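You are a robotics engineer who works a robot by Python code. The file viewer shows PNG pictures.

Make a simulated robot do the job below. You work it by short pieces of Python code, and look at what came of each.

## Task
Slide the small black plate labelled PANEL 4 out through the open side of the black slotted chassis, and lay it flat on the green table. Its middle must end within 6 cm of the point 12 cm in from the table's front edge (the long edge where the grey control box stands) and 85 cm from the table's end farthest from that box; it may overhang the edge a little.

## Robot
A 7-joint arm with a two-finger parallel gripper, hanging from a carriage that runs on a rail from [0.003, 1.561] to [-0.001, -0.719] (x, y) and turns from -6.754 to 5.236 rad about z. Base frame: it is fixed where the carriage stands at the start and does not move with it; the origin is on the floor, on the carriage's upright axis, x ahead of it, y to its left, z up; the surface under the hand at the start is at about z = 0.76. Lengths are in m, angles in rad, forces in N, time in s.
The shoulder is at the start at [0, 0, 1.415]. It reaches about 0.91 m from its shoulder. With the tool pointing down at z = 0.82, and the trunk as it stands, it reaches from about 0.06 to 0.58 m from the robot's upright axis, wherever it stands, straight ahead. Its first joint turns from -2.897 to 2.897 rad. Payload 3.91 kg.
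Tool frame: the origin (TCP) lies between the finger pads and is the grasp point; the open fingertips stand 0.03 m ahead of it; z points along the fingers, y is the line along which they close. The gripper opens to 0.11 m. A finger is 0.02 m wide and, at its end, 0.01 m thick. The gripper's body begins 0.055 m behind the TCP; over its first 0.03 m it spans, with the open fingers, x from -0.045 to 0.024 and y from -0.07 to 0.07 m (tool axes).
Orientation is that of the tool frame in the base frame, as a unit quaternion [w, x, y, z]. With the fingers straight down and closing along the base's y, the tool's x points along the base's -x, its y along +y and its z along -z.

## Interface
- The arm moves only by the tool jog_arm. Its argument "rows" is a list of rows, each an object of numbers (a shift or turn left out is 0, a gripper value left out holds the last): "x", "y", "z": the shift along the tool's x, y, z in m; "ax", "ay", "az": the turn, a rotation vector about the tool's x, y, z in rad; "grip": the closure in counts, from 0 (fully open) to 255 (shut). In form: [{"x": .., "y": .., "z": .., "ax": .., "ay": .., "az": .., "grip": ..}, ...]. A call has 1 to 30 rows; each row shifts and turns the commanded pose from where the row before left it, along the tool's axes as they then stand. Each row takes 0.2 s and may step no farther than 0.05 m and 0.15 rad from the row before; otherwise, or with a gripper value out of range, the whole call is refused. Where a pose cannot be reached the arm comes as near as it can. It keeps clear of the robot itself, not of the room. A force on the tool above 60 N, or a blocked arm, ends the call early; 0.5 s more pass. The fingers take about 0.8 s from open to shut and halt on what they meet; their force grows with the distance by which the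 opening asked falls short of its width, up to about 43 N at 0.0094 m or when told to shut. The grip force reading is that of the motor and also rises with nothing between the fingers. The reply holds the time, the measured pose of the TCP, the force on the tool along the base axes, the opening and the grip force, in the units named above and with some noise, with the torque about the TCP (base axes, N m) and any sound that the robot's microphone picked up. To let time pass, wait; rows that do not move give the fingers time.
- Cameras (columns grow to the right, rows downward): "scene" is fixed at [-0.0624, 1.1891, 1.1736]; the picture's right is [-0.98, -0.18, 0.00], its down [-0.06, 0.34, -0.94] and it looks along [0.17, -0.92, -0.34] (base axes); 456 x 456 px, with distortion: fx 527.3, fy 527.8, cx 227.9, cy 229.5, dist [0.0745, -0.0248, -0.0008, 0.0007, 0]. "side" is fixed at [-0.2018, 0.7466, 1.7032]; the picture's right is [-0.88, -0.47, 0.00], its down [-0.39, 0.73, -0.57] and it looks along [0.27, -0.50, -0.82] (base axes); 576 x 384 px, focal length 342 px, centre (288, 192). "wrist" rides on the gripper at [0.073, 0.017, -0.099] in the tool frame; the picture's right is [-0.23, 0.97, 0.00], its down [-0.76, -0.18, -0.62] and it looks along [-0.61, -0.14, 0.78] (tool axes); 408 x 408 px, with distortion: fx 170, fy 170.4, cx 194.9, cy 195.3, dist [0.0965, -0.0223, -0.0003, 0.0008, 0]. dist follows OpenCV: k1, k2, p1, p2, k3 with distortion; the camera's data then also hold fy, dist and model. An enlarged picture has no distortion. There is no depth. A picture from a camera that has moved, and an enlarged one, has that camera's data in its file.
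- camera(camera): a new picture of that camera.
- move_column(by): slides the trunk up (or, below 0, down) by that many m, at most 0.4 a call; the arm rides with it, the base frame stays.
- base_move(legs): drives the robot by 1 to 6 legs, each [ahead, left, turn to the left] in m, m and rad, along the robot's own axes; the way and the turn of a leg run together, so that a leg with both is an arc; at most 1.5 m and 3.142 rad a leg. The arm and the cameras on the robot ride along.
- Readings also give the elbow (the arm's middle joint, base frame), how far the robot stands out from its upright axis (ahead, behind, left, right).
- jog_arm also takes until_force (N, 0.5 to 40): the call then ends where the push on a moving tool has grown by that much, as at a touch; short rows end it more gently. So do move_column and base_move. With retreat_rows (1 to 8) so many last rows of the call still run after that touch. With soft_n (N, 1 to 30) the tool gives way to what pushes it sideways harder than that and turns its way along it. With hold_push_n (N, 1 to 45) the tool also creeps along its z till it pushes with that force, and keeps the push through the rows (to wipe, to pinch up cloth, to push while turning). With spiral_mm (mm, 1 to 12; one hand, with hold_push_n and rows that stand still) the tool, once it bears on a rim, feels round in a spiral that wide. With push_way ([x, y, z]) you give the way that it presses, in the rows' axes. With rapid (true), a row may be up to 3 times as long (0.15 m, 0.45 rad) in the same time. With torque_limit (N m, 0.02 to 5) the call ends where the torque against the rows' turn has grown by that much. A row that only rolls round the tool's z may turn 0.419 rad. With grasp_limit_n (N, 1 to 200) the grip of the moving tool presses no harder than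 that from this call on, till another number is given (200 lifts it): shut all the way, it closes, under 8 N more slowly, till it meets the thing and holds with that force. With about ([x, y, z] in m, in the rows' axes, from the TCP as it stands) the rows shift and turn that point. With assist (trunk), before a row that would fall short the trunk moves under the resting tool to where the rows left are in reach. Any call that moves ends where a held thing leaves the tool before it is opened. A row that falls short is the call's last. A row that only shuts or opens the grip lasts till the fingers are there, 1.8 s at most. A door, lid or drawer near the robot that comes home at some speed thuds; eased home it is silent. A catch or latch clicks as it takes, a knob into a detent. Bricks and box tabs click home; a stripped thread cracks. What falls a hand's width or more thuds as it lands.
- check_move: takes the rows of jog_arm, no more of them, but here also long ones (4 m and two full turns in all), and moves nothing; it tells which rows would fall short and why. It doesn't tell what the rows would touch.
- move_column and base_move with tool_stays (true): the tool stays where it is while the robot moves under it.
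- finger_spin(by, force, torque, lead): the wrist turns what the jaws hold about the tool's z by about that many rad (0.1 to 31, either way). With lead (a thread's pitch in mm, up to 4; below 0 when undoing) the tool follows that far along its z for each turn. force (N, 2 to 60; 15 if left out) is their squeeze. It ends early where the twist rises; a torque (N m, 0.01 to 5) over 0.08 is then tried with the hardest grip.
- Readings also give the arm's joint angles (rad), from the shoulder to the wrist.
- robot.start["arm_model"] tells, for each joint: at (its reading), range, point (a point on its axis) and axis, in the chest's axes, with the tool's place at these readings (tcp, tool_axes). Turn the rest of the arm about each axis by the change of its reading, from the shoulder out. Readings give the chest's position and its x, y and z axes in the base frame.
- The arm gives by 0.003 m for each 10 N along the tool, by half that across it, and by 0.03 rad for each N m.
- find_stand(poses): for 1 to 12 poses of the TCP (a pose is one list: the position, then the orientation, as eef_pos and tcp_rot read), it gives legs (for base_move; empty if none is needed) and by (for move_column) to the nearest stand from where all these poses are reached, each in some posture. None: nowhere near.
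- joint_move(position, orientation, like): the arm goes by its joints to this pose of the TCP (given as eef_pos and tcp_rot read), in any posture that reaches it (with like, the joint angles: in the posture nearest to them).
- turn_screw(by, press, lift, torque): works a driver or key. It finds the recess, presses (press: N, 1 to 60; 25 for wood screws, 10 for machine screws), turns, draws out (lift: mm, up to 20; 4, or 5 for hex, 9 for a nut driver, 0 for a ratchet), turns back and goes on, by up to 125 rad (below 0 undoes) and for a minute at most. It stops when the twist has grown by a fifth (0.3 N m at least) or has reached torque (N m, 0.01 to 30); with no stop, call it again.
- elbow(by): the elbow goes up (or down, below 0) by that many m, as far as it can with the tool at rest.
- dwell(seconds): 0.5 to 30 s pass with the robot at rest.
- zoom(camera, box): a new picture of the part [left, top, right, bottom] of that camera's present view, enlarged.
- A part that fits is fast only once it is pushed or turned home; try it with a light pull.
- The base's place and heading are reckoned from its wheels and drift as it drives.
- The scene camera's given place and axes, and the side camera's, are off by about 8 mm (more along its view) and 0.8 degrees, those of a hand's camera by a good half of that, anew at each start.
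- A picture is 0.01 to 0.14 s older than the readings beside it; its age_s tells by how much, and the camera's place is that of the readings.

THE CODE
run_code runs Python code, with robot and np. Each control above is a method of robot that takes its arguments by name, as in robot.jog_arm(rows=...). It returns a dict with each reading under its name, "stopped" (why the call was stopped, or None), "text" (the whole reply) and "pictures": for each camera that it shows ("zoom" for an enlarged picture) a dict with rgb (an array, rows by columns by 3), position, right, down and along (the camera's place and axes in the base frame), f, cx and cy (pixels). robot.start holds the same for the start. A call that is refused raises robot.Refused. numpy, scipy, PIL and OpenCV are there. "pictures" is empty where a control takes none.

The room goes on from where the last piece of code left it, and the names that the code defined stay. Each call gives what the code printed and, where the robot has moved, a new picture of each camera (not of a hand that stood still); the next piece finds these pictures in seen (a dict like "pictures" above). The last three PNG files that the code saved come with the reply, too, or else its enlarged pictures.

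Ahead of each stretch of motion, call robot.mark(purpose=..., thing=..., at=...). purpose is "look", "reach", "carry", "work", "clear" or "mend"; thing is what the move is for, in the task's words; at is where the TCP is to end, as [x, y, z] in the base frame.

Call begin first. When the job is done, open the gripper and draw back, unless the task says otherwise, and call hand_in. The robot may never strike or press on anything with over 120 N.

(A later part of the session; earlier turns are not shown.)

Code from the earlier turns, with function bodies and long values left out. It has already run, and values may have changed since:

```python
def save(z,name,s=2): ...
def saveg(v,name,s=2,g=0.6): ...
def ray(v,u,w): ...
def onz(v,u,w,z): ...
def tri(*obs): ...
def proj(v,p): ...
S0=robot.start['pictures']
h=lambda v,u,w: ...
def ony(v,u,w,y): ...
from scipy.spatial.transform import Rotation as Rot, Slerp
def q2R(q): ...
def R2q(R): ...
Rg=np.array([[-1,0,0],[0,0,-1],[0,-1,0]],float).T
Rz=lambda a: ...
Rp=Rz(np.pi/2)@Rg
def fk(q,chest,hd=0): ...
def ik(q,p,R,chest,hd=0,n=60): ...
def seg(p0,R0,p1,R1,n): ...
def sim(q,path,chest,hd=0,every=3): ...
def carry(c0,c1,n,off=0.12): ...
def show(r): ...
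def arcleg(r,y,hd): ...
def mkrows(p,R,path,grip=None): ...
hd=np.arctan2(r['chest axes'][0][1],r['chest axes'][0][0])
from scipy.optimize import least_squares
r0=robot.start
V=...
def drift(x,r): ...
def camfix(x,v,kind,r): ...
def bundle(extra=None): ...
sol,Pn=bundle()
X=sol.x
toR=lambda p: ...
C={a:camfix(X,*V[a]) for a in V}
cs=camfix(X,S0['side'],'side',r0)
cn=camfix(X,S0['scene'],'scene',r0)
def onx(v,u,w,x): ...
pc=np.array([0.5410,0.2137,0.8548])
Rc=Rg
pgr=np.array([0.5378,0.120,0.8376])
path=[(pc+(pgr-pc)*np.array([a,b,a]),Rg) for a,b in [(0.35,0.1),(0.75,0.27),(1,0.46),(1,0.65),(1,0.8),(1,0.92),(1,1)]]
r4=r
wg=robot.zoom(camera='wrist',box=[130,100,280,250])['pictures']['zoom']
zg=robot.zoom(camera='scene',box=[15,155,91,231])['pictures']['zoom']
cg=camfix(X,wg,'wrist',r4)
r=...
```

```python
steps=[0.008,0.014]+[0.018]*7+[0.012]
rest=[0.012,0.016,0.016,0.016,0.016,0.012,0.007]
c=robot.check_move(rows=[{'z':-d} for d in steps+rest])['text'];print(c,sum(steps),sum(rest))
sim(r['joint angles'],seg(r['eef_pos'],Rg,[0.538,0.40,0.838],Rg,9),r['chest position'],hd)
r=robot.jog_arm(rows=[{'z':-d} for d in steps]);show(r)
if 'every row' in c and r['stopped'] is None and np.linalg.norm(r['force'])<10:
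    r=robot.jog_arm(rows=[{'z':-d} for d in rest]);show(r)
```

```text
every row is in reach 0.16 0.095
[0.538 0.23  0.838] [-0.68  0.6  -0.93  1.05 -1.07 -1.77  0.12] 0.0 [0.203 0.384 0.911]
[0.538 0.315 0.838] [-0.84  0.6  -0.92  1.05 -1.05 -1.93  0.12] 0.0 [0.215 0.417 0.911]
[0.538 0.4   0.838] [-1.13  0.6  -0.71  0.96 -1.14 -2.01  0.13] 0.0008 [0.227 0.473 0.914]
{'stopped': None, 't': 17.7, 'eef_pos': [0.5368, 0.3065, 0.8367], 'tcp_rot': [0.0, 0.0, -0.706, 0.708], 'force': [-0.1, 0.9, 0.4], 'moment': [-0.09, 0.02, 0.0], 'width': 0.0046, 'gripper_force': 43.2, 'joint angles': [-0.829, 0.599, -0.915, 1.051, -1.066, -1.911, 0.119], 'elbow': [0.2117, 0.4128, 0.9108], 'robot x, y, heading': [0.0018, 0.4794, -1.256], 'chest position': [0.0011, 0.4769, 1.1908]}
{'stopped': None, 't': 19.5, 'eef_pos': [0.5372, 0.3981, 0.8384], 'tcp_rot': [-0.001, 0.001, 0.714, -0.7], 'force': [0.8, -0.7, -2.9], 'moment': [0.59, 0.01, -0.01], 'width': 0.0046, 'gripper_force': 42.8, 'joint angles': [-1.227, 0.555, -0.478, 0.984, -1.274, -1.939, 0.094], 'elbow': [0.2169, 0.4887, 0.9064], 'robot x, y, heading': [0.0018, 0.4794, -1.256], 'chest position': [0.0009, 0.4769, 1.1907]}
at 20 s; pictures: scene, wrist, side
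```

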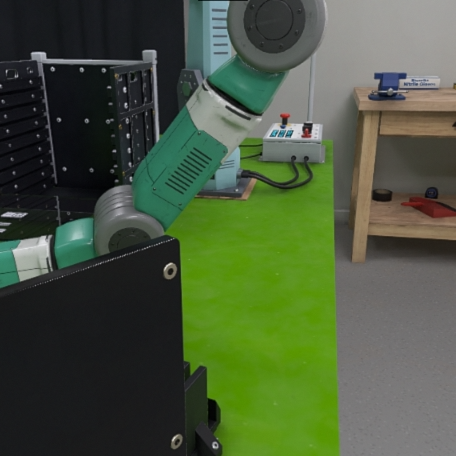

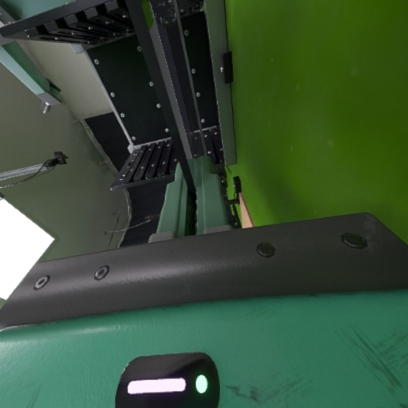

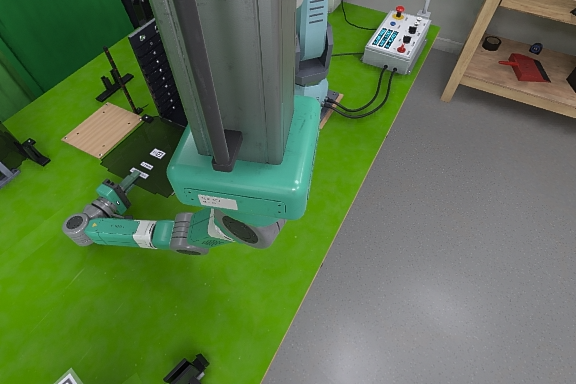

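```python
r5=r
sh=robot.zoom(camera='side',box=[75,105,219,201])['pictures']['zoom'];saveg(sh,'a.png')
wh=robot.zoom(camera='wrist',box=[100,0,300,200])['pictures']['zoom'];saveg(wh,'b.png')
def carry2(p0,p1,n):
    out=[];c0=np.array(p0)+0.0*Rg[:,2];c1=np.array(p1)
    for t in np.arange(1,n+1)/n:
        u=0.5*t+0.5*(3*t*t-2*t**3);a=min(1,u/0.9)
        R=Rz(np.pi/2*a)@Rg
        p=c0+(c1-c0)*np.array([u,1-(1-u)**3,u])
        out.append((p,R))
    return out
for up in (0.07,0.10):
    path=carry2([0.537,0.399,0.838+up],[-0.12,0.52,0.828+up],28)
    q=sim(r['joint angles'],path,np.array(r['chest position'])+[0,0,up],hd)
    q=sim(q,seg(path[-1][0],Rp,[-0.135,0.54,0.765],Rp,6)+seg([-0.135,0.54,0.765],Rp,[-0.2,0.54,0.765],Rp,3),np.array(r['chest position'])+[0,0,up],hd)
for p,R in path[:14]:
    print([np.round((p+R@[a,0,0.27])[:2],3) for a in (-.149,.149)],np.round(p-0.205*R[:,2],3))
```

```text
[0.491 0.423 0.907] [-1.16  0.35 -0.56  1.3  -1.4  -1.9  -0.02] 0.0 [0.152 0.483 0.937]
[0.428 0.45  0.906] [-1.1   0.07 -0.62  1.61 -1.55 -1.75 -0.1 ] 0.0 [0.06  0.49  0.908]
[0.351 0.475 0.905] [-1.11 -0.26 -0.6   1.89 -1.71 -1.51 -0.1 ] 0.0 [-0.058  0.507  0.909]
[0.267 0.495 0.904] [-1.27 -0.6  -0.5   2.09 -1.85 -1.3   0.03] 0.0 [-0.173  0.492  0.949]
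[0.179 0.509 0.903] [-1.5  -0.89 -0.44  2.19 -1.99 -1.23  0.23] 0.0 [-0.251  0.43   1.011]
[0.093 0.516 0.901] [-1.72 -1.11 -0.45  2.18 -2.14 -1.29  0.44] 0.0 [-0.278  0.355  1.073]
[0.013 0.519 0.9  ] [-2.05 -1.15 -0.57  2.1  -2.18 -1.54  0.48] 0.0 [-0.231  0.267  1.087]
[-0.055  0.52   0.899] [-2.2  -1.15 -0.7   1.98 -2.25 -1.67  0.51] 0.0 [-0.201  0.237  1.09 ]
[-0.107  0.52   0.898] [-2.14 -1.15 -0.8   1.85 -2.3  -1.78  0.54] 0.0 [-0.217  0.249  1.092]
[-0.12   0.52   0.898] [-2.13 -1.15 -0.82  1.82 -2.32 -1.8   0.55] 0.0 [-0.221  0.253  1.093]
[-0.128  0.53   0.831] [-2.04 -1.03 -0.8   1.58 -2.25 -1.83  0.66] 0.0 [-0.223  0.289  1.055]
[-0.135  0.54   0.765] [-1.92 -0.9  -0.82  1.29 -2.19 -1.86  0.8 ] 0.0 [-0.221  0.336  1.018]
[-0.2    0.54   0.765] [-1.77 -0.9  -0.94  1.05 -2.22 -1.99  0.89] 0.0 [-0.244  0.372  1.022]
[0.491 0.423 0.937] [-1.16  0.35 -0.56  1.3  -1.4  -1.9  -0.02] 0.0 [0.152 0.483 0.967]
[0.428 0.45  0.936] [-1.1   0.07 -0.62  1.61 -1.55 -1.75 -0.1 ] 0.0 [0.06  0.49  0.938]
[0.351 0.475 0.935] [-1.11 -0.26 -0.6   1.89 -1.71 -1.51 -0.1 ] 0.0 [-0.058  0.507  0.939]
[0.267 0.495 0.934] [-1.27 -0.6  -0.5   2.09 -1.85 -1.3   0.03] 0.0 [-0.173  0.492  0.979]
[0.179 0.509 0.933] [-1.5  -0.89 -0.44  2.19 -1.99 -1.23  0.23] 0.0 [-0.251  0.43   1.041]
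[0.093 0.516 0.931] [-1.72 -1.11 -0.45  2.18 -2.14 -1.29  0.44] 0.0 [-0.278  0.355  1.103]
[0.013 0.519 0.93 ] [-2.05 -1.15 -0.57  2.1  -2.18 -1.54  0.48] 0.0 [-0.231  0.267  1.117]
[-0.055  0.52   0.929] [-2.2  -1.15 -0.7   1.98 -2.25 -1.67  0.51] 0.0 [-0.201  0.237  1.12 ]
[-0.107  0.52   0.928] [-2.14 -1.15 -0.8   1.85 -2.3  -1.78  0.54] 0.0 [-0.217  0.249  1.122]
[-0.12   0.52   0.928] [-2.13 -1.15 -0.82  1.82 -2.32 -1.8   0.55] 0.0 [-0.221  0.253  1.123]
[-0.128  0.53   0.846] [-2.03 -1.   -0.8   1.53 -2.23 -1.83  0.69] 0.0 [-0.222  0.296  1.077]
[-0.135  0.54   0.765] [-1.86 -0.83 -0.83  1.14 -2.16 -1.88  0.88] 0.0 [-0.217  0.358  1.033]
[-0.2    0.54   0.765] [-1.67 -0.84 -0.95  0.86 -2.2  -2.01  1.  ] 0.0 [-0.24   0.403  1.037]
[array([0.682, 0.141]), array([0.384, 0.131])] [0.517 0.611 0.938]
[array([0.678, 0.156]), array([0.38 , 0.134])] [0.493 0.618 0.938]
[array([0.672, 0.173]), array([0.376, 0.136])] [0.466 0.626 0.937]
[array([0.665, 0.191]), array([0.372, 0.14 ])] [0.437 0.633 0.937]
[array([0.657, 0.212]), array([0.367, 0.144])] [0.404 0.64  0.937]
[array([0.648, 0.234]), array([0.362, 0.149])] [0.369 0.646 0.936]
[array([0.637, 0.257]), array([0.358, 0.154])] [0.332 0.651 0.936]
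[array([0.625, 0.282]), array([0.353, 0.16 ])] [0.294 0.654 0.936]
[array([0.61 , 0.308]), array([0.348, 0.167])] [0.254 0.656 0.935]
[array([0.594, 0.335]), array([0.343, 0.175])] [0.214 0.656 0.935]
[array([0.577, 0.362]), array([0.338, 0.184])] [0.173 0.654 0.934]
[array([0.557, 0.39 ]), array([0.332, 0.194])] [0.132 0.65  0.934]
[array([0.535, 0.418]), array([0.326, 0.205])] [0.091 0.644 0.933]
[array([0.511, 0.445]), array([0.32 , 0.217])] [0.051 0.637 0.933]
at 20 s; pictures: a.png, b.png
```

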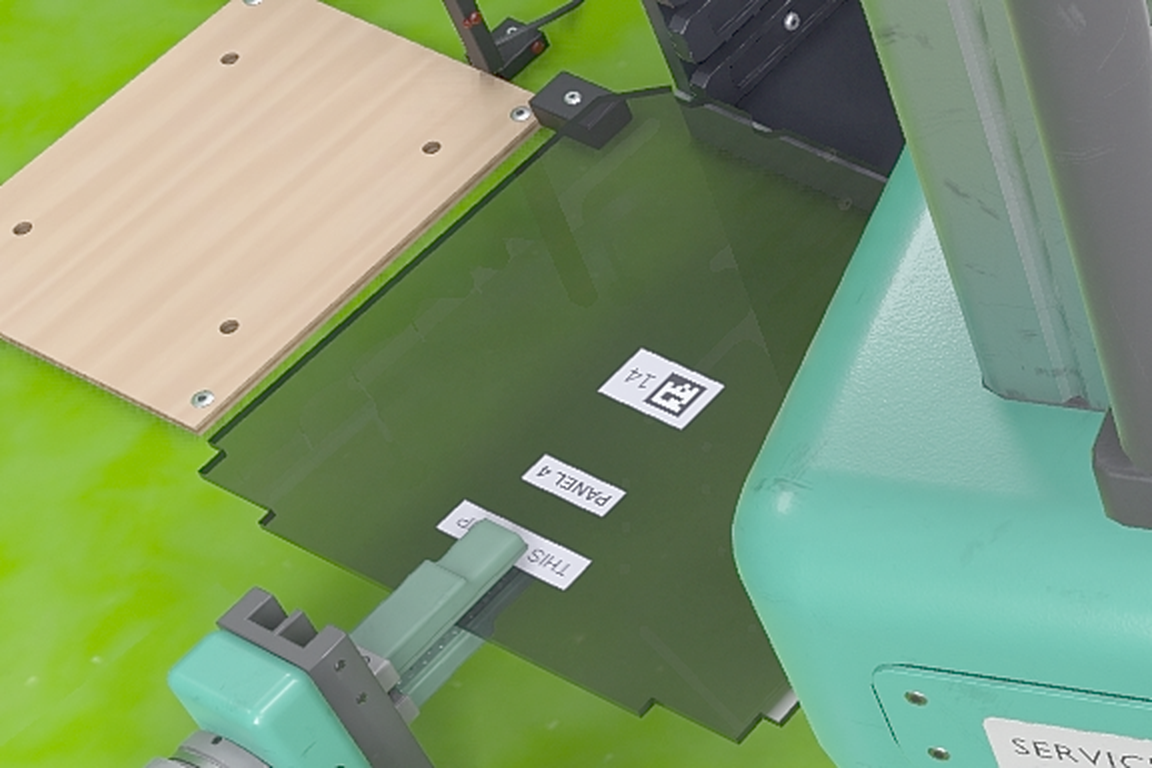

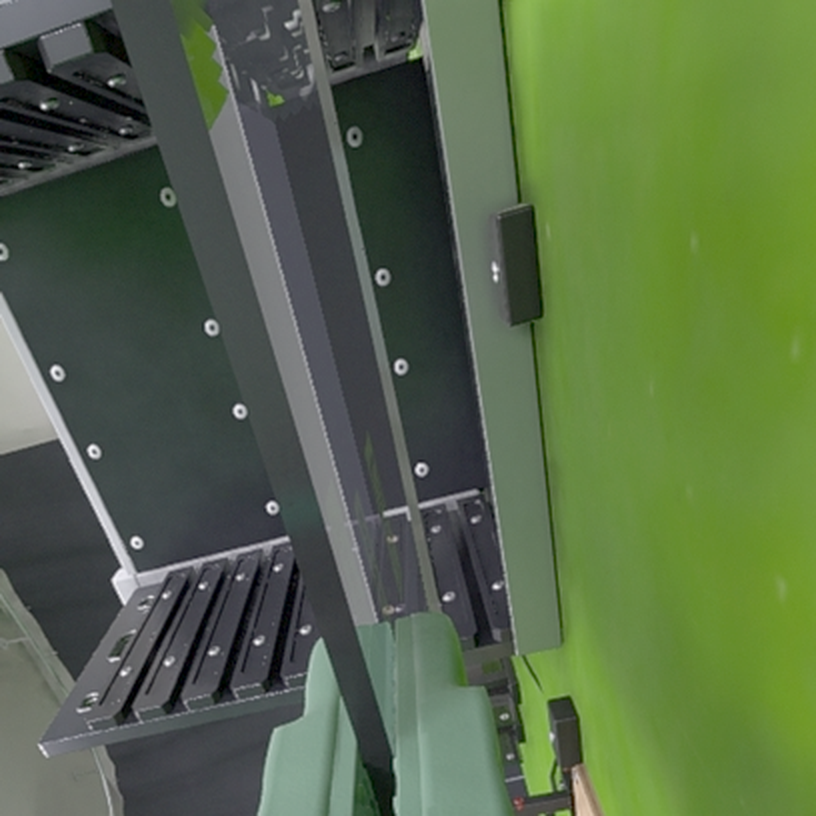

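```python
ch_=camfix(X,wh,'wrist',r5);cs_=camfix(X,sh,'side',r5)
print('rear edge',[toR(ony(*h(ch_,u,w),0.132)) for u,w in [(322,130),(336,130),(405,500),(417,500)]])
pts=[toR(onz(*h(cs_,u,w),z)) for u,w,z in [(672,86,0.834),(835,150,0.834),(259,521,0.841),(641,708,0.841),(642,348,0.837),(724,384,0.837),(682,429,0.838),(598,391,0.838)]]
print(np.array(pts))
if min(p[1] for p in pts)>0.118:
    robot.mark(purpose='carry',thing='small black plate labelled PANEL 4',at=[-0.135,0.54,0.765])
    r=robot.move_column(by=0.09);show(r)
    path=carry2([0.537,0.399,0.928],[-0.115,0.52,0.90],28)
    rows=mkrows([0.537,0.399,0.928],Rg,path)
    print(robot.check_move(rows=rows)['text'])
```

```text
rear edge [array([0.4414, 0.1287, 0.8374]), array([0.4426, 0.1287, 0.8323]), array([0.5816, 0.1289, 0.8366]), array([0.5831, 0.1289, 0.8309])]
[[0.6575 0.1301 0.834 ]
 [0.5661 0.1275 0.834 ]
 [0.6314 0.4088 0.841 ]
 [0.436  0.4068 0.841 ]
 [0.5611 0.262  0.837 ]
 [0.5176 0.2613 0.837 ]
 [0.5161 0.2893 0.838 ]
 [0.5605 0.2898 0.838 ]]
{'stopped': None, 't': 21.3, 'eef_pos': [0.5377, 0.398, 0.9277], 'tcp_rot': [-0.002, -0.001, 0.709, -0.705], 'force': [0.4, -0.3, -3.7], 'moment': [0.57, -0.01, 0.0], 'width': 0.0046, 'gripper_force': 42.5, 'joint angles': [-1.225, 0.552, -0.482, 0.983, -1.285, -1.941, 0.093], 'elbow': [0.2183, 0.4862, 0.9922], 'robot x, y, heading': [0.0018, 0.4794, -1.256], 'chest position': [0.0012, 0.4774, 1.2801]}
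every row is in reach
at 21 s; pictures: scene, wrist, side
```

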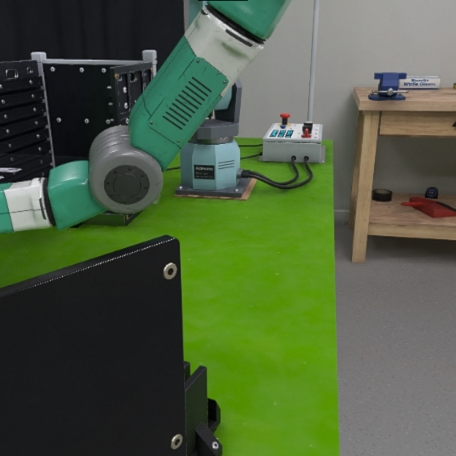

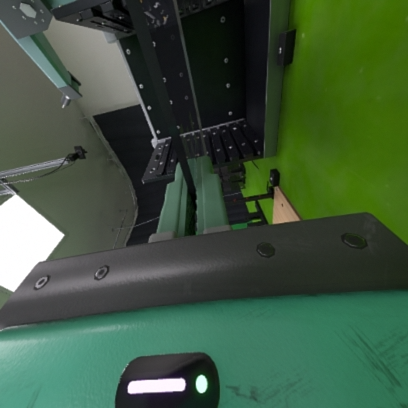

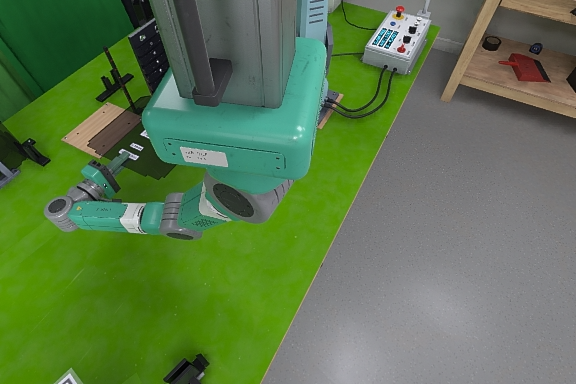

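```python
r=robot.jog_arm(rows=rows);show(r);r6=r
wi=robot.zoom(camera='wrist',box=[190,110,320,240])['pictures']['zoom'];saveg(wi,'a.png')
```

```text
{'stopped': None, 't': 27.6, 'eef_pos': [-0.1158, 0.5191, 0.9016], 'tcp_rot': [-0.497, 0.505, -0.5, 0.498], 'force': [-0.4, -0.3, -4.5], 'moment': [-0.01, 0.52, 0.02], 'width': 0.0046, 'gripper_force': 42.8, 'joint angles': [-2.142, -1.115, -0.812, 1.782, -2.274, -1.81, 0.553], 'elbow': [-0.2137, 0.2515, 1.0987], 'robot x, y, heading': [0.0018, 0.4794, -1.256], 'chest position': [0.0001, 0.4773, 1.28]}
at 28 s; pictures: scene, wrist, side, a.png
```

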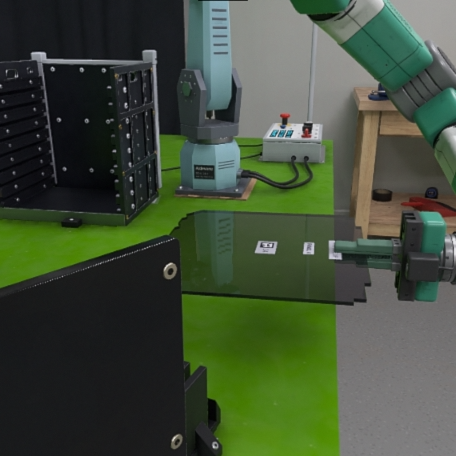

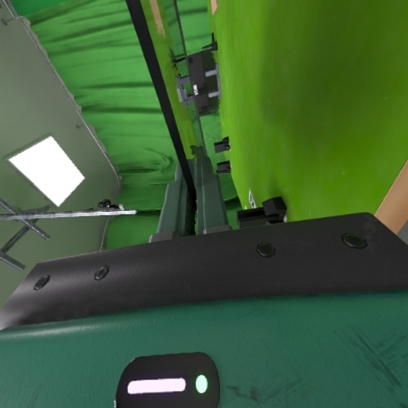

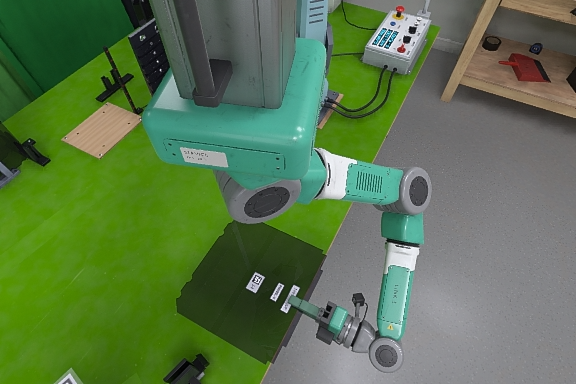

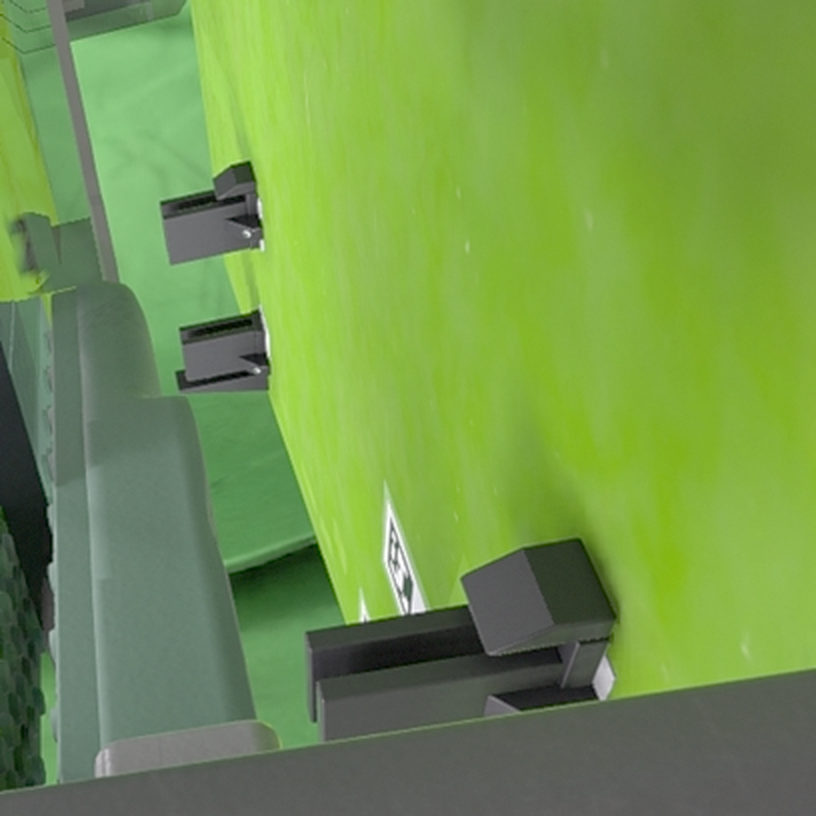

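```python
ci=camfix(X,wi,'wrist',r6)
for u,w in [(191,20),(201,100),(214,175),(226,260),(239,312),(270,394),(292,462),(318,542),(345,620)]:
    print((u,w),toR(onz(*h(ci,u,w),0.761)))
for a,u,w in [('sb',0,311),('sb',155,206),('sf',20,176),('sf',268,0)]: print('back',toR(onz(*h(C[a],u,w),0.761)))
print('tag',toR(onz(*h(ci,386,497),0.761)),toR(onz(*h(C['sd'],335,716),0.761)))
wj=robot.zoom(camera='wrist',box=[205,148,273,216])['pictures']['zoom'];saveg(wj,'a.png')
wk=robot.zoom(camera='wrist',box=[150,0,300,150])['pictures']['zoom'];saveg(wk,'b.png')
wl=robot.zoom(camera='wrist',box=[308,140,408,240])['pictures']['zoom'];saveg(wl,'c.png')
```

```text
(191, 20) [1.3302 0.8621 0.761 ]
(201, 100) [1.3433 0.9717 0.761 ]
(214, 175) [1.2948 1.0617 0.761 ]
(226, 260) [1.2838 1.1877 0.761 ]
(239, 312) [1.1838 1.2211 0.761 ]
(270, 394) [0.9165 1.1911 0.761 ]
(292, 462) [0.7788 1.1944 0.761 ]
(318, 542) [0.6417 1.1971 0.761 ]
(345, 620) [0.5204 1.1906 0.761 ]
back [ 1.2366 -0.2363  0.761 ]
back [ 1.2334 -0.374   0.761 ]
back [1.2372 0.3992 0.761 ]
back [1.2383 0.2491 0.761 ]
tag [0.3392 0.9037 0.761 ] [0.3235 0.8916 0.761 ]
at 28 s; pictures: a.png, b.png, c.png
```

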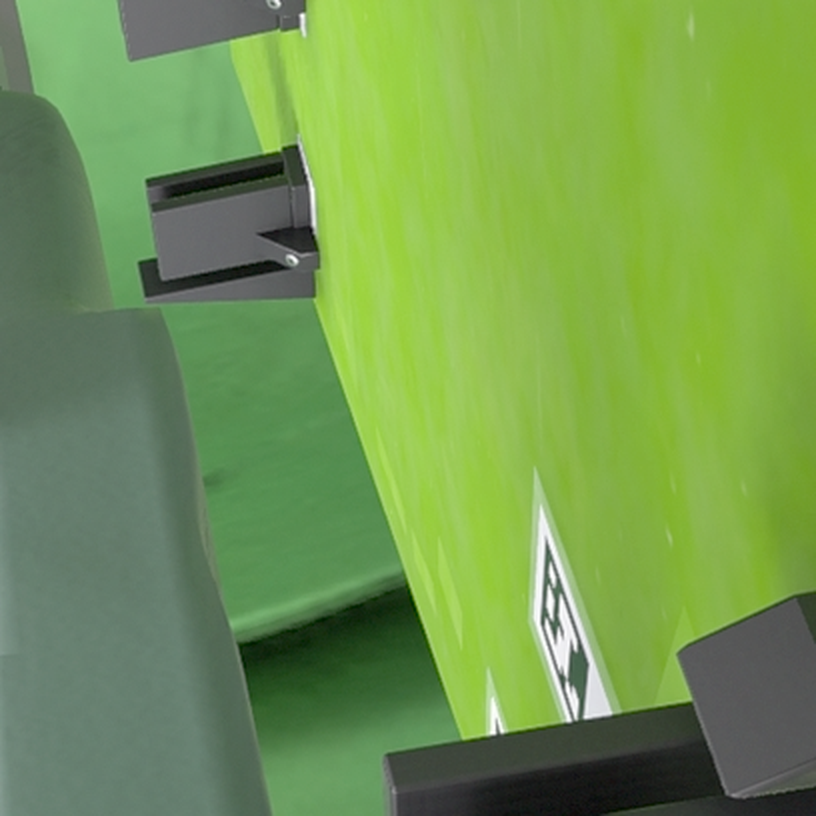

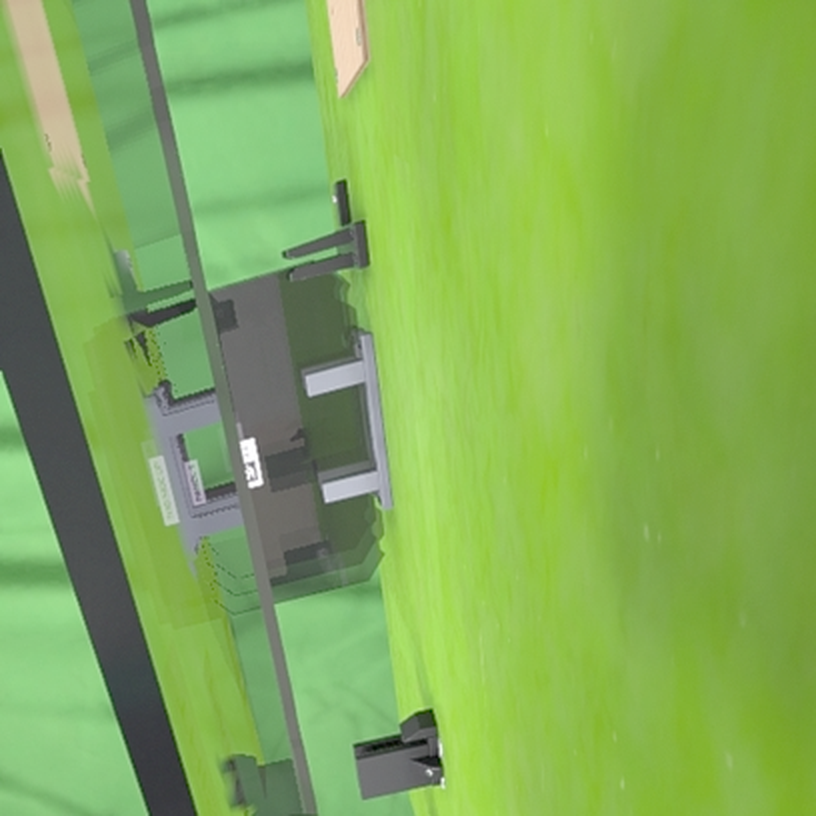

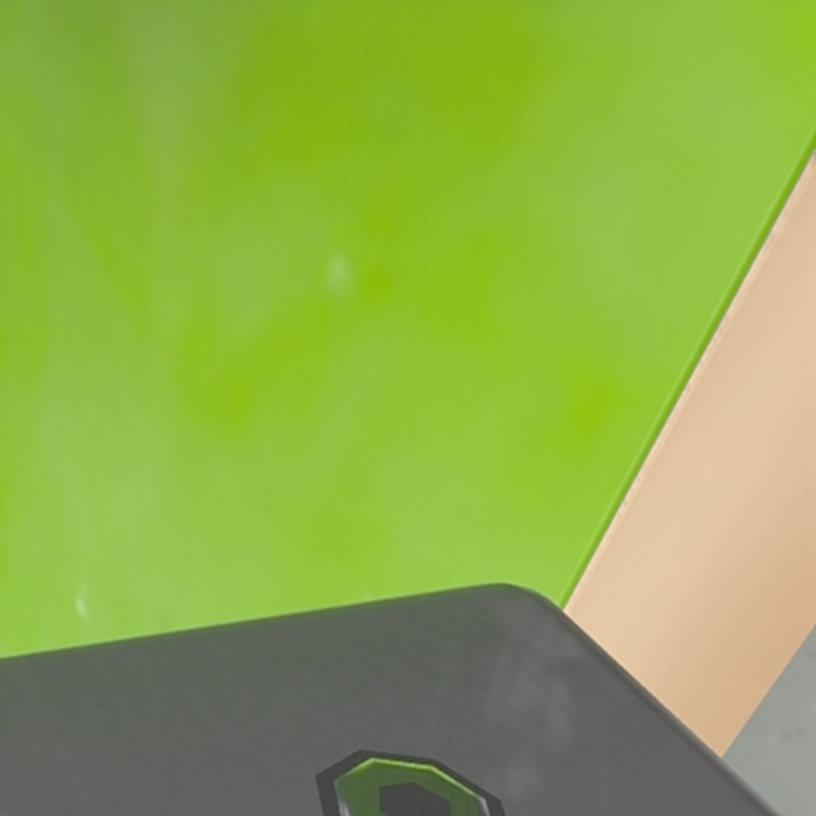

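```python
si=robot.zoom(camera='side',box=[160,214,415,384])['pictures']['zoom'];saveg(si,'a.png')
zi=robot.zoom(camera='scene',box=[300,190,440,330])['pictures']['zoom'];saveg(zi,'b.png')
ZT=0.7611
marks=[((wj,541,505),('sd',335,716),ZT),((wj,535,466),('sd',342,689),ZT),((wj,684,606),('sd',654,713),ZT),
 ((wk,367,62),('sf',766,456),ZT),((wk,345,98),('sf',471,309),ZT),((wk,364,221),('sf',392,466),ZT),((wk,369,265),('sf',336,513),ZT),((wk,373,334),('sf',161,553),ZT),
 ]
m3=[(a,onz(*h(C[b[0]],*b[1:]),z)) for a,b,z in marks]
m3+= [((wi,318,682),Pn['hold1']),((wi,308,633),Pn['hold2'])]
def cam2(y,v):
    c=camfix(X,v,'wrist',r6);Dd=Rot.from_rotvec(y[3:6]).as_matrix()
    c['position']=c['position']+y[:3]
    for k in('right','down','along'):c[k]=Dd@c[k]
    return c
backp=[(wi,191,20),(wi,202,100),(wi,214,175),(wj,230,42),(wk,308,10),(wk,326,150),(wk,383,600),(wk,399,715)]
farp=[(wj,244,90),(wj,264,152),(wj,315,300),(wj,350,405),(wj,405,572),(wj,459,737)]
def res(y):
    e=[y[:3]/0.003,y[3:6]/0.006]
    for (v,u,w),p in m3:
        o,d=ray(*h(cam2(y,v),u,w));q=p-o;er=q-d*(q@d);e.append(er/np.array([0.004,0.004,0.001 if p[2]<0.8 else 0.002]))
    e.append([(onz(*h(cam2(y,v),u,w),ZT)[0]-1.24)/0.015 for v,u,w in backp])
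    return np.concatenate(e)
s2=least_squares(res,np.zeros(6),x_scale=0.003,loss='soft_l1');print(s2.x,np.round(s2.fun,1))
for v,u,w in farp+backp+[(wl,812,132),(wl,560,602)]: print(toR(onz(*h(cam2(s2.x,v),u,w),ZT)))
```

```text
[-0.0021  0.0007  0.0005 -0.0015  0.0037 -0.003 ] [-0.7  0.2  0.2 -0.2  0.6 -0.5  0.2 -0.3  0.   0.1 -0.2  0.2  0.2 -0.2
  0.1 -0.1 -0.3 -1.9 -0.  -0.1  0.4 -0.   0.1 -0.8 -0.   0.1 -1.   0.
 -0.2  0.6 -0.8  0.7  0.1 -0.7  0.7  0.7  1.3  1.  -1.  -0.1 -2.4 -2.
  0.5 -0.3]
[1.1749 1.1626 0.7611]
[1.0854 1.1665 0.7611]
[0.8838 1.1636 0.7611]
[0.7711 1.1655 0.7611]
[0.6226 1.17   0.7611]
[0.5023 1.1745 0.7611]
[1.2592 0.8396 0.7611]
[1.2546 0.9386 0.7611]
[1.2242 1.0295 0.7611]
[1.2375 1.1534 0.7611]
[1.2058 0.2642 0.7611]
[1.2108 0.3718 0.7611]
[1.2472 0.8569 0.7611]
[1.2353 1.024  0.7611]
[-0.1005  0.5354  0.7611]
[-0.1006  0.592   0.7611]
at 28 s; pictures: a.png, b.png
```

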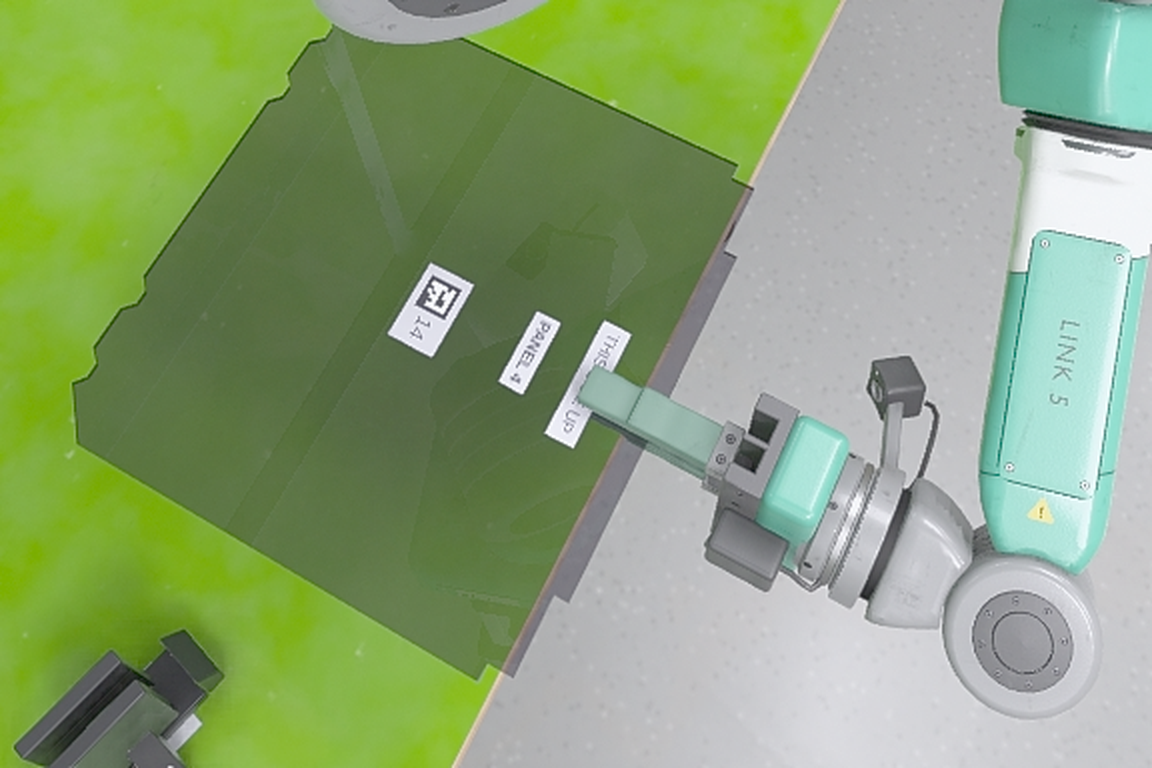

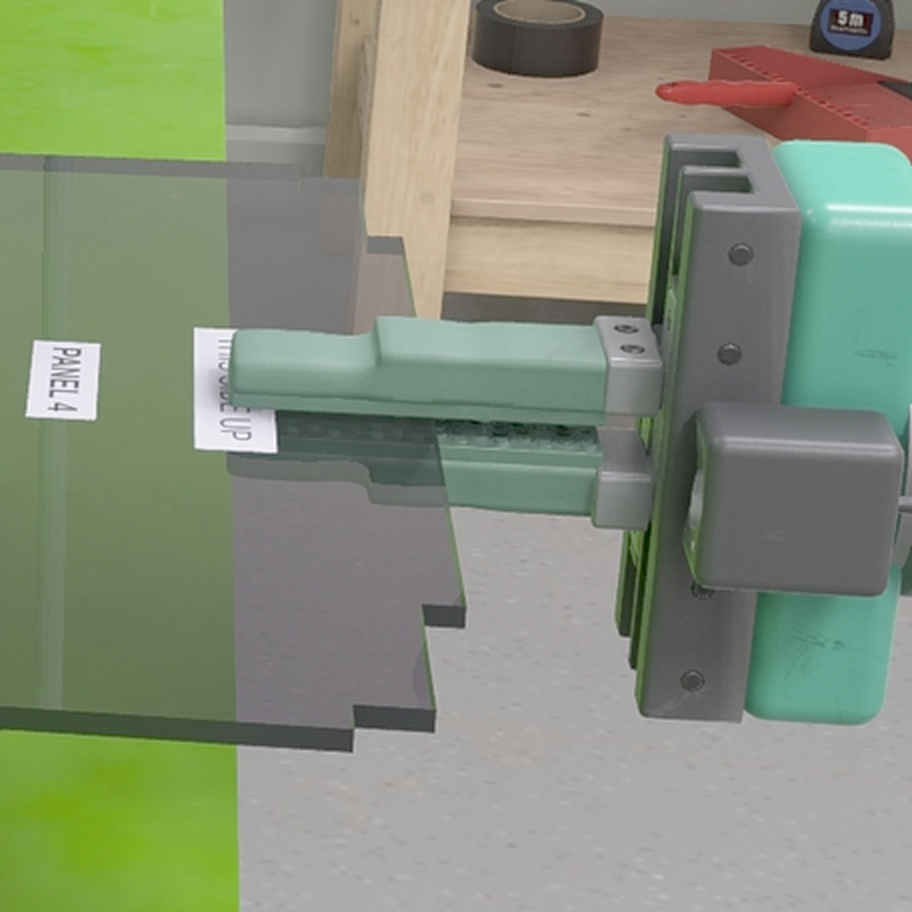

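```python
Rn=q2R(r6['tcp_rot']);print(Rn)
ck=camfix(X,wk,'wrist',r6)
for u,w in [(134,10),(147,10),(286,730),(298,730)]: print(Rn.T@(toR(onx(*h(ck,u,w),0.154))-r6['eef_pos']))
p0=np.array([-0.1155,0.5195,0.901]);p1=np.array([-0.136,0.317,0.787])
n=12;path=[]
for tt in np.arange(1,n+1)/n:
    u=0.3*tt+0.7*(3*tt*tt-2*tt**3);path.append((p0+(p1-p0)*u,Rp))
rows=mkrows(p0,Rp,path)
c=robot.check_move(rows=rows+[{'y':0.024},{'z':-0.03},{'z':-0.03}])['text'];print(c)
sim(r6['joint angles'],path+seg(p1,Rp,[-0.136,0.317,0.763],Rp,3)+seg([-0.136,0.317,0.763],Rp,[-0.2,0.317,0.763],Rp,3),r6['chest position'],hd)
if 'every row' in c:
    robot.mark(purpose='carry',thing='small black plate labelled PANEL 4',at=[-0.135,0.317,0.764])
    r=robot.jog_arm(rows=rows);show(r);r7=r
    zj=robot.zoom(camera='scene',box=[300,230,390,320])['pictures']['zoom'];saveg(zj,'a.png')
    wm=robot.zoom(camera='wrist',box=[140,80,300,240])['pictures']['zoom'];saveg(wm,'b.png')
```

```text
[[ 0.004  -0.01    0.9999]
 [-1.     -0.006   0.004 ]
 [ 0.006  -0.9999 -0.01  ]]
[ 0.1276 -0.0001  0.2702]
[0.1268 0.0032 0.2702]
[-0.07   -0.0014  0.2706]
[-0.0711  0.0032  0.2706]
every row is in reach
[-0.119  0.482  0.88 ] [-2.18 -1.12 -0.76  1.71 -2.22 -1.86  0.66] 0.0 [-0.204  0.244  1.102]
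[-0.126  0.418  0.844] [-2.23 -1.13 -0.69  1.56 -2.13 -1.93  0.85] 0.0 [-0.191  0.234  1.102]
[-0.132  0.354  0.808] [-2.25 -1.11 -0.63  1.35 -2.03 -1.98  1.06] 0.0 [-0.184  0.233  1.094]
[-0.136  0.317  0.787] [-2.24 -1.08 -0.61  1.2  -1.98 -2.01  1.2 ] 0.0 [-0.183  0.24   1.085]
[-0.136  0.317  0.763] [-2.2  -1.02 -0.6   1.07 -1.95 -2.    1.26] 0.0 [-0.184  0.258  1.066]
[-0.2    0.317  0.763] [-1.9  -1.03 -0.48  0.78 -2.21 -2.01  1.47] 0.0003 [-0.239  0.318  1.067]
{'stopped': None, 't': 30.5, 'eef_pos': [-0.1352, 0.3146, 0.7877], 'tcp_rot': [0.501, -0.501, 0.5, -0.498], 'force': [0.1, 0.0, -4.6], 'moment': [0.03, 0.55, 0.03], 'width': 0.0046, 'gripper_force': 42.2, 'joint angles': [-2.236, -1.087, -0.602, 1.199, -1.986, -2.002, 1.208], 'elbow': [-0.1844, 0.2371, 1.0861], 'robot x, y, heading': [0.0018, 0.4794, -1.256], 'chest position': [0.0, 0.4773, 1.28]}
at 31 s; pictures: scene, wrist, side, a.png, b.png
```

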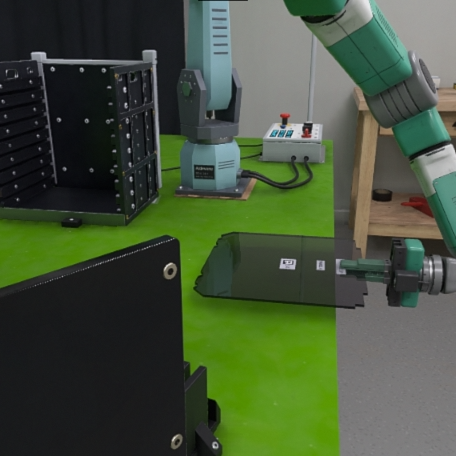

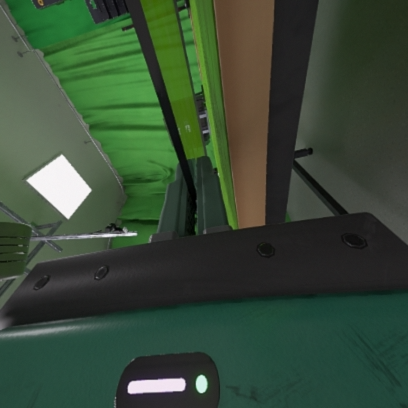

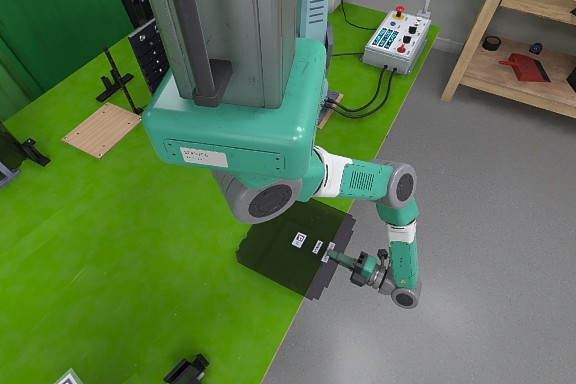

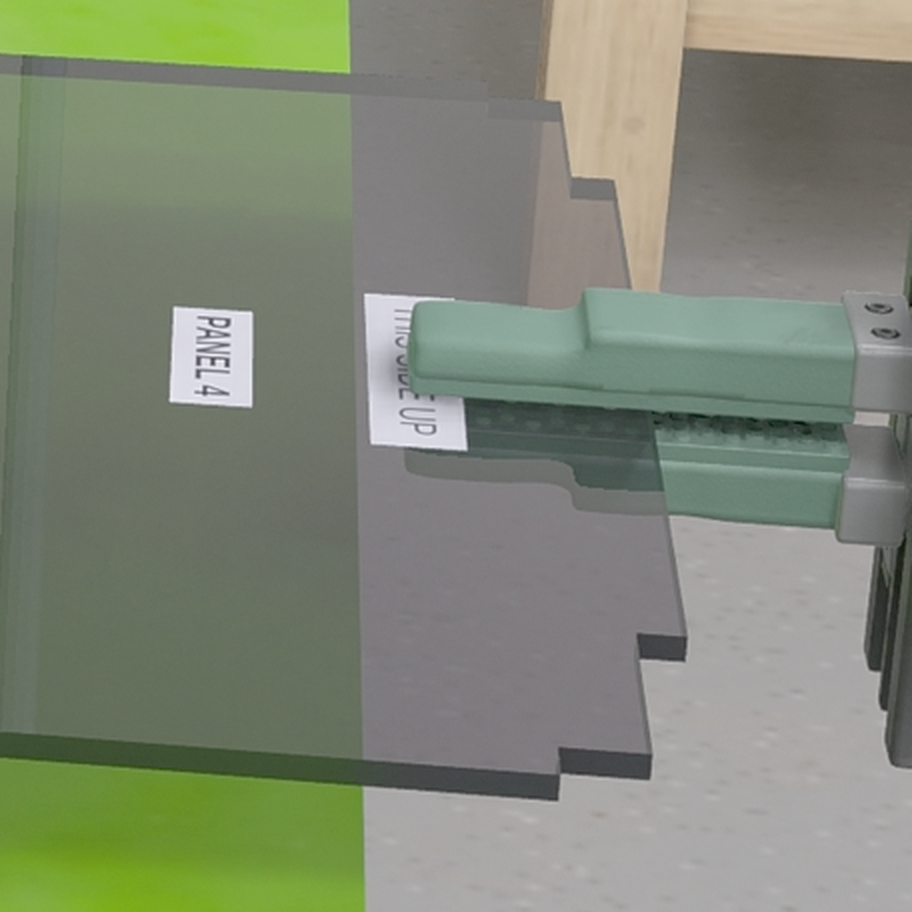

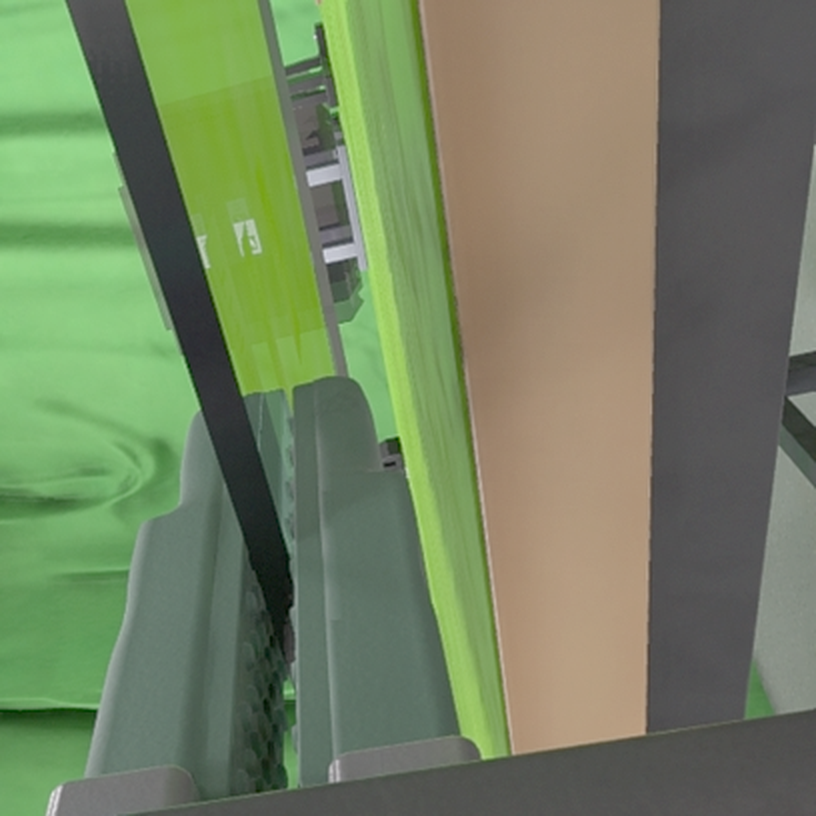

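```python
cj=camfix(X,zj,'scene',r7);cm=camfix(X,wm,'wrist',r7)
tip=toR(ony(*h(cj,405,462),0.3146+0.01+0.004));edge=toR(onz(*h(cj,359,540),ZT));print(tip,edge)
zs=[toR(onx(*h(cm,u,w),-0.1012)) for u,w in [(411,10),(459,380),(500,740)]];print(zs)
if edge[0]-tip[0]>0.003:
    r=robot.jog_arm(rows=[{'y':0.005,'x':-0.0005}]*3+[{'y':0.003}]+[{'y':0.0015}]*7,until_force=5);show(r);print(r['text'][:200])
    wn=robot.zoom(camera='wrist',box=[140,80,300,240])['pictures']['zoom'];saveg(wn,'b.png')
```

```text
[-0.1057  0.3242  0.7793] [-0.0991  0.3188  0.7611]
[array([-0.1001,  0.2626,  0.7618]), array([-0.1002,  0.312 ,  0.7616]), array([-0.1004,  0.3971,  0.7626])]
{'stopped': "stopped in row 11: the force on the tool changed by as much as was asked; the commanded pose now lies on the row's line, as far along as the tool got", 't': 33.2, 'eef_pos': [-0.1379, 0.3164, 0.763], 'tcp_rot': [0.502, -0.5, 0.498, -0.5], 'force': [0.1, 0.1, -1.5], 'moment': [-0.05, 0.44, 0.02], 'width': 0.0046, 'gripper_force': 43.0, 'joint angles': [-2.157, -1.031, -0.564, 1.059, -2.011, -1.976, 1.286], 'elbow': [-0.1966, 0.2617, 1.0684], 'robot x, y, heading': [0.0018, 0.4794, -1.256], 'chest position': [0.0001, 0.4773, 1.2801]}
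t: 33.2
eef_pos: [-0.1379, 0.3164, 0.763]
tcp_rot: [0.502, -0.5, 0.498, -0.5]
force: [0.1, 0.1, -1.5]
moment: [-0.05, 0.44, 0.02]
width: 0.0046
gripper_force: 43.0
joint angles: [-2.157, -1.031, -0.56
at 33 s; pictures: scene, wrist, side, b.png
```

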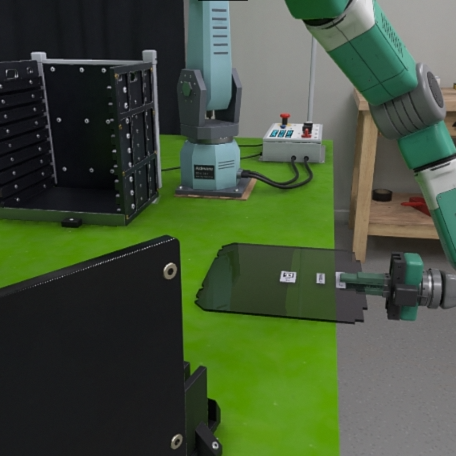

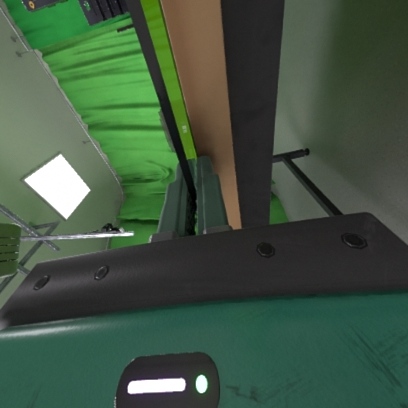

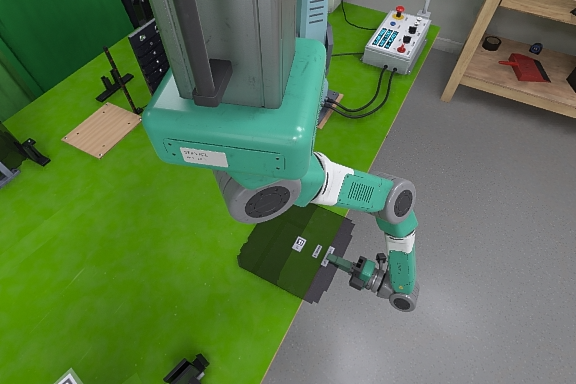

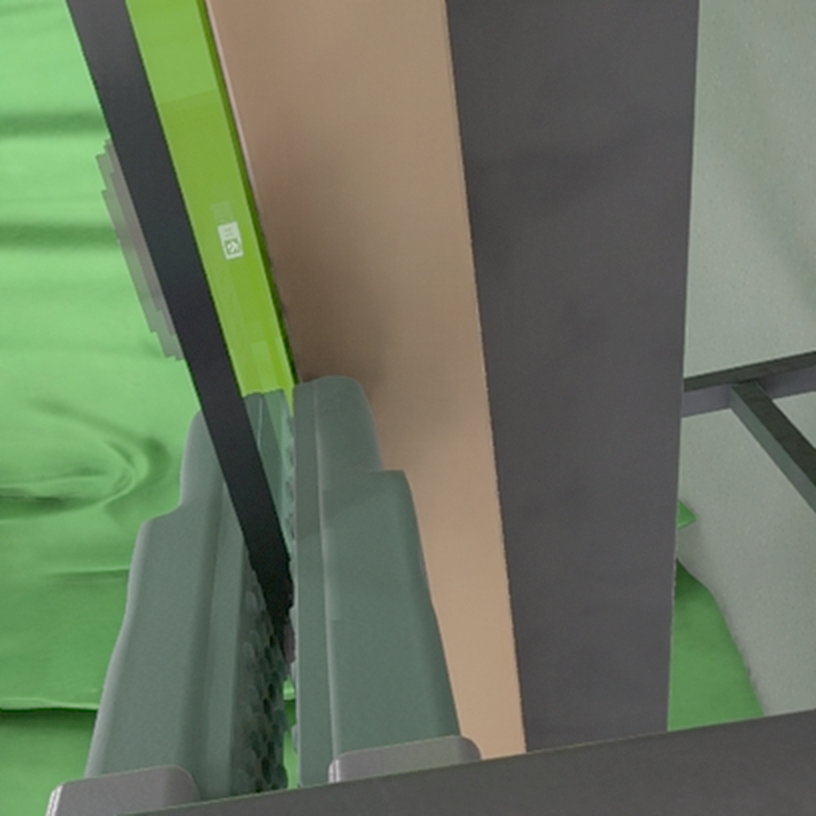

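```python
rows=[{'grip':205},{'z':-0.008,'grip':160},{'z':-0.018,'grip':110},{'z':-0.024,'grip':55},{'z':-0.02,'y':-0.012,'grip':0},{'z':-0.016,'y':-0.02},{'z':-0.012,'y':-0.022},{'z':-0.007,'y':-0.016}]
c=robot.check_move(rows=rows)['text'];print(c)
if 'every row' in c:
    robot.mark(purpose='clear',thing='small black plate labelled PANEL 4',at=[-0.242,0.316,0.833])
    r=robot.jog_arm(rows=rows);print(r['text']);r8=r
    sj=robot.zoom(camera='side',box=[200,190,395,320])['pictures']['zoom'];saveg(sj,'a.png')
    zk=robot.zoom(camera='scene',box=[185,190,375,380])['pictures']['zoom'];saveg(zk,'b.png')
    zl=robot.zoom(camera='scene',box=[0,50,180,230])['pictures']['zoom'];saveg(zl,'c.png')
```

```text
would fall short: row 7, 8 (row 7: joint 2, 6 at its end (1 is at the shoulder); short by 0.014 m and 0.0 rad; another posture of the arm reaches the last pose; with assist the robot looks for a place from which the rows are in reach)
at 33 s; pictures: scene, wrist, side
```

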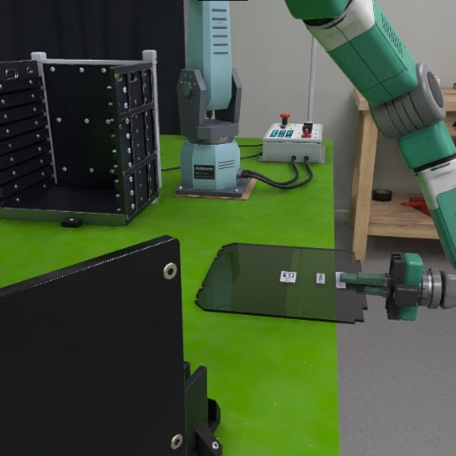

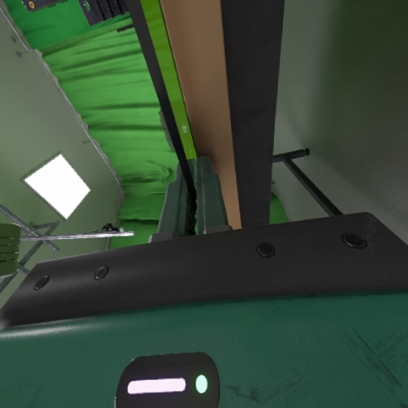

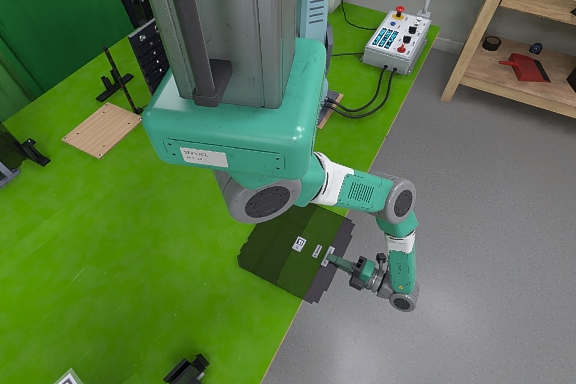

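```python
rows=[{'grip':205},{'z':-0.008,'grip':160},{'z':-0.018,'grip':110},{'z':-0.022,'grip':55},{'z':-0.02,'grip':0},{'z':-0.01}]
c=robot.check_move(rows=rows)['text'];print(c)
if 'every row' in c:
    robot.mark(purpose='clear',thing='small black plate labelled PANEL 4',at=[-0.216,0.316,0.913])
    r=robot.jog_arm(rows=rows);print(r['text'])
    if r['stopped'] is None and r['eef_pos'][0]<-0.2:
        r=robot.move_column(by=0.15);show(r)
    r8=r
    sj=robot.zoom(camera='side',box=[200,190,395,320])['pictures']['zoom'];saveg(sj,'a.png')
    zk=robot.zoom(camera='scene',box=[185,190,375,380])['pictures']['zoom'];saveg(zk,'b.png')
    zl=robot.zoom(camera='scene',box=[0,50,180,230])['pictures']['zoom'];saveg(zl,'c.png')
```

```text
every row is in reach
t: 35.2
eef_pos: [-0.2155, 0.3164, 0.7625]
tcp_rot: [-0.5, 0.502, -0.499, 0.499]
force: [1.2, 0.1, 0.6]
moment: [0.01, 0.05, -0.04]
width: 0.1097
gripper_force: 0.1
joint angles: [-1.78, -1.012, -0.349, 0.649, -2.375, -2.011, 1.58]
elbow: [-0.2488, 0.3444, 1.0622]
joints allow a turn about the tool's z of: [1.396, -4.712]
trunk travel left (down, up): [-0.202, 0.378]
robot x, y, heading: [0.0018, 0.4794, -1.256]
stands out: [0.32, 0.094, 0.117, 0.506]
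chest position: [0.0009, 0.4759, 1.2811]
chest axes: [[0.3139, -0.9495, 0.0001], [0.9495, 0.3139, 0.0001], [-0.0001, 0.0001, 1.0]]
{'stopped': None, 't': 37.6, 'eef_pos': [-0.2153, 0.3143, 0.9105], 'tcp_rot': [-0.5, 0.502, -0.499, 0.499], 'force': [-1.2, -0.3, 0.8], 'moment': [-0.01, -0.01, -0.04], 'width': 0.1097, 'gripper_force': 0.1, 'joint angles': [-1.784, -1.012, -0.354, 0.649, -2.368, -2.012, 1.578], 'elbow': [-0.2502, 0.342, 1.2114], 'robot x, y, heading': [0.0018, 0.4794, -1.256], 'chest position': [0.0015, 0.4763, 1.4287]}
at 38 s; pictures: scene, wrist, side, a.png, b.png, c.png
```

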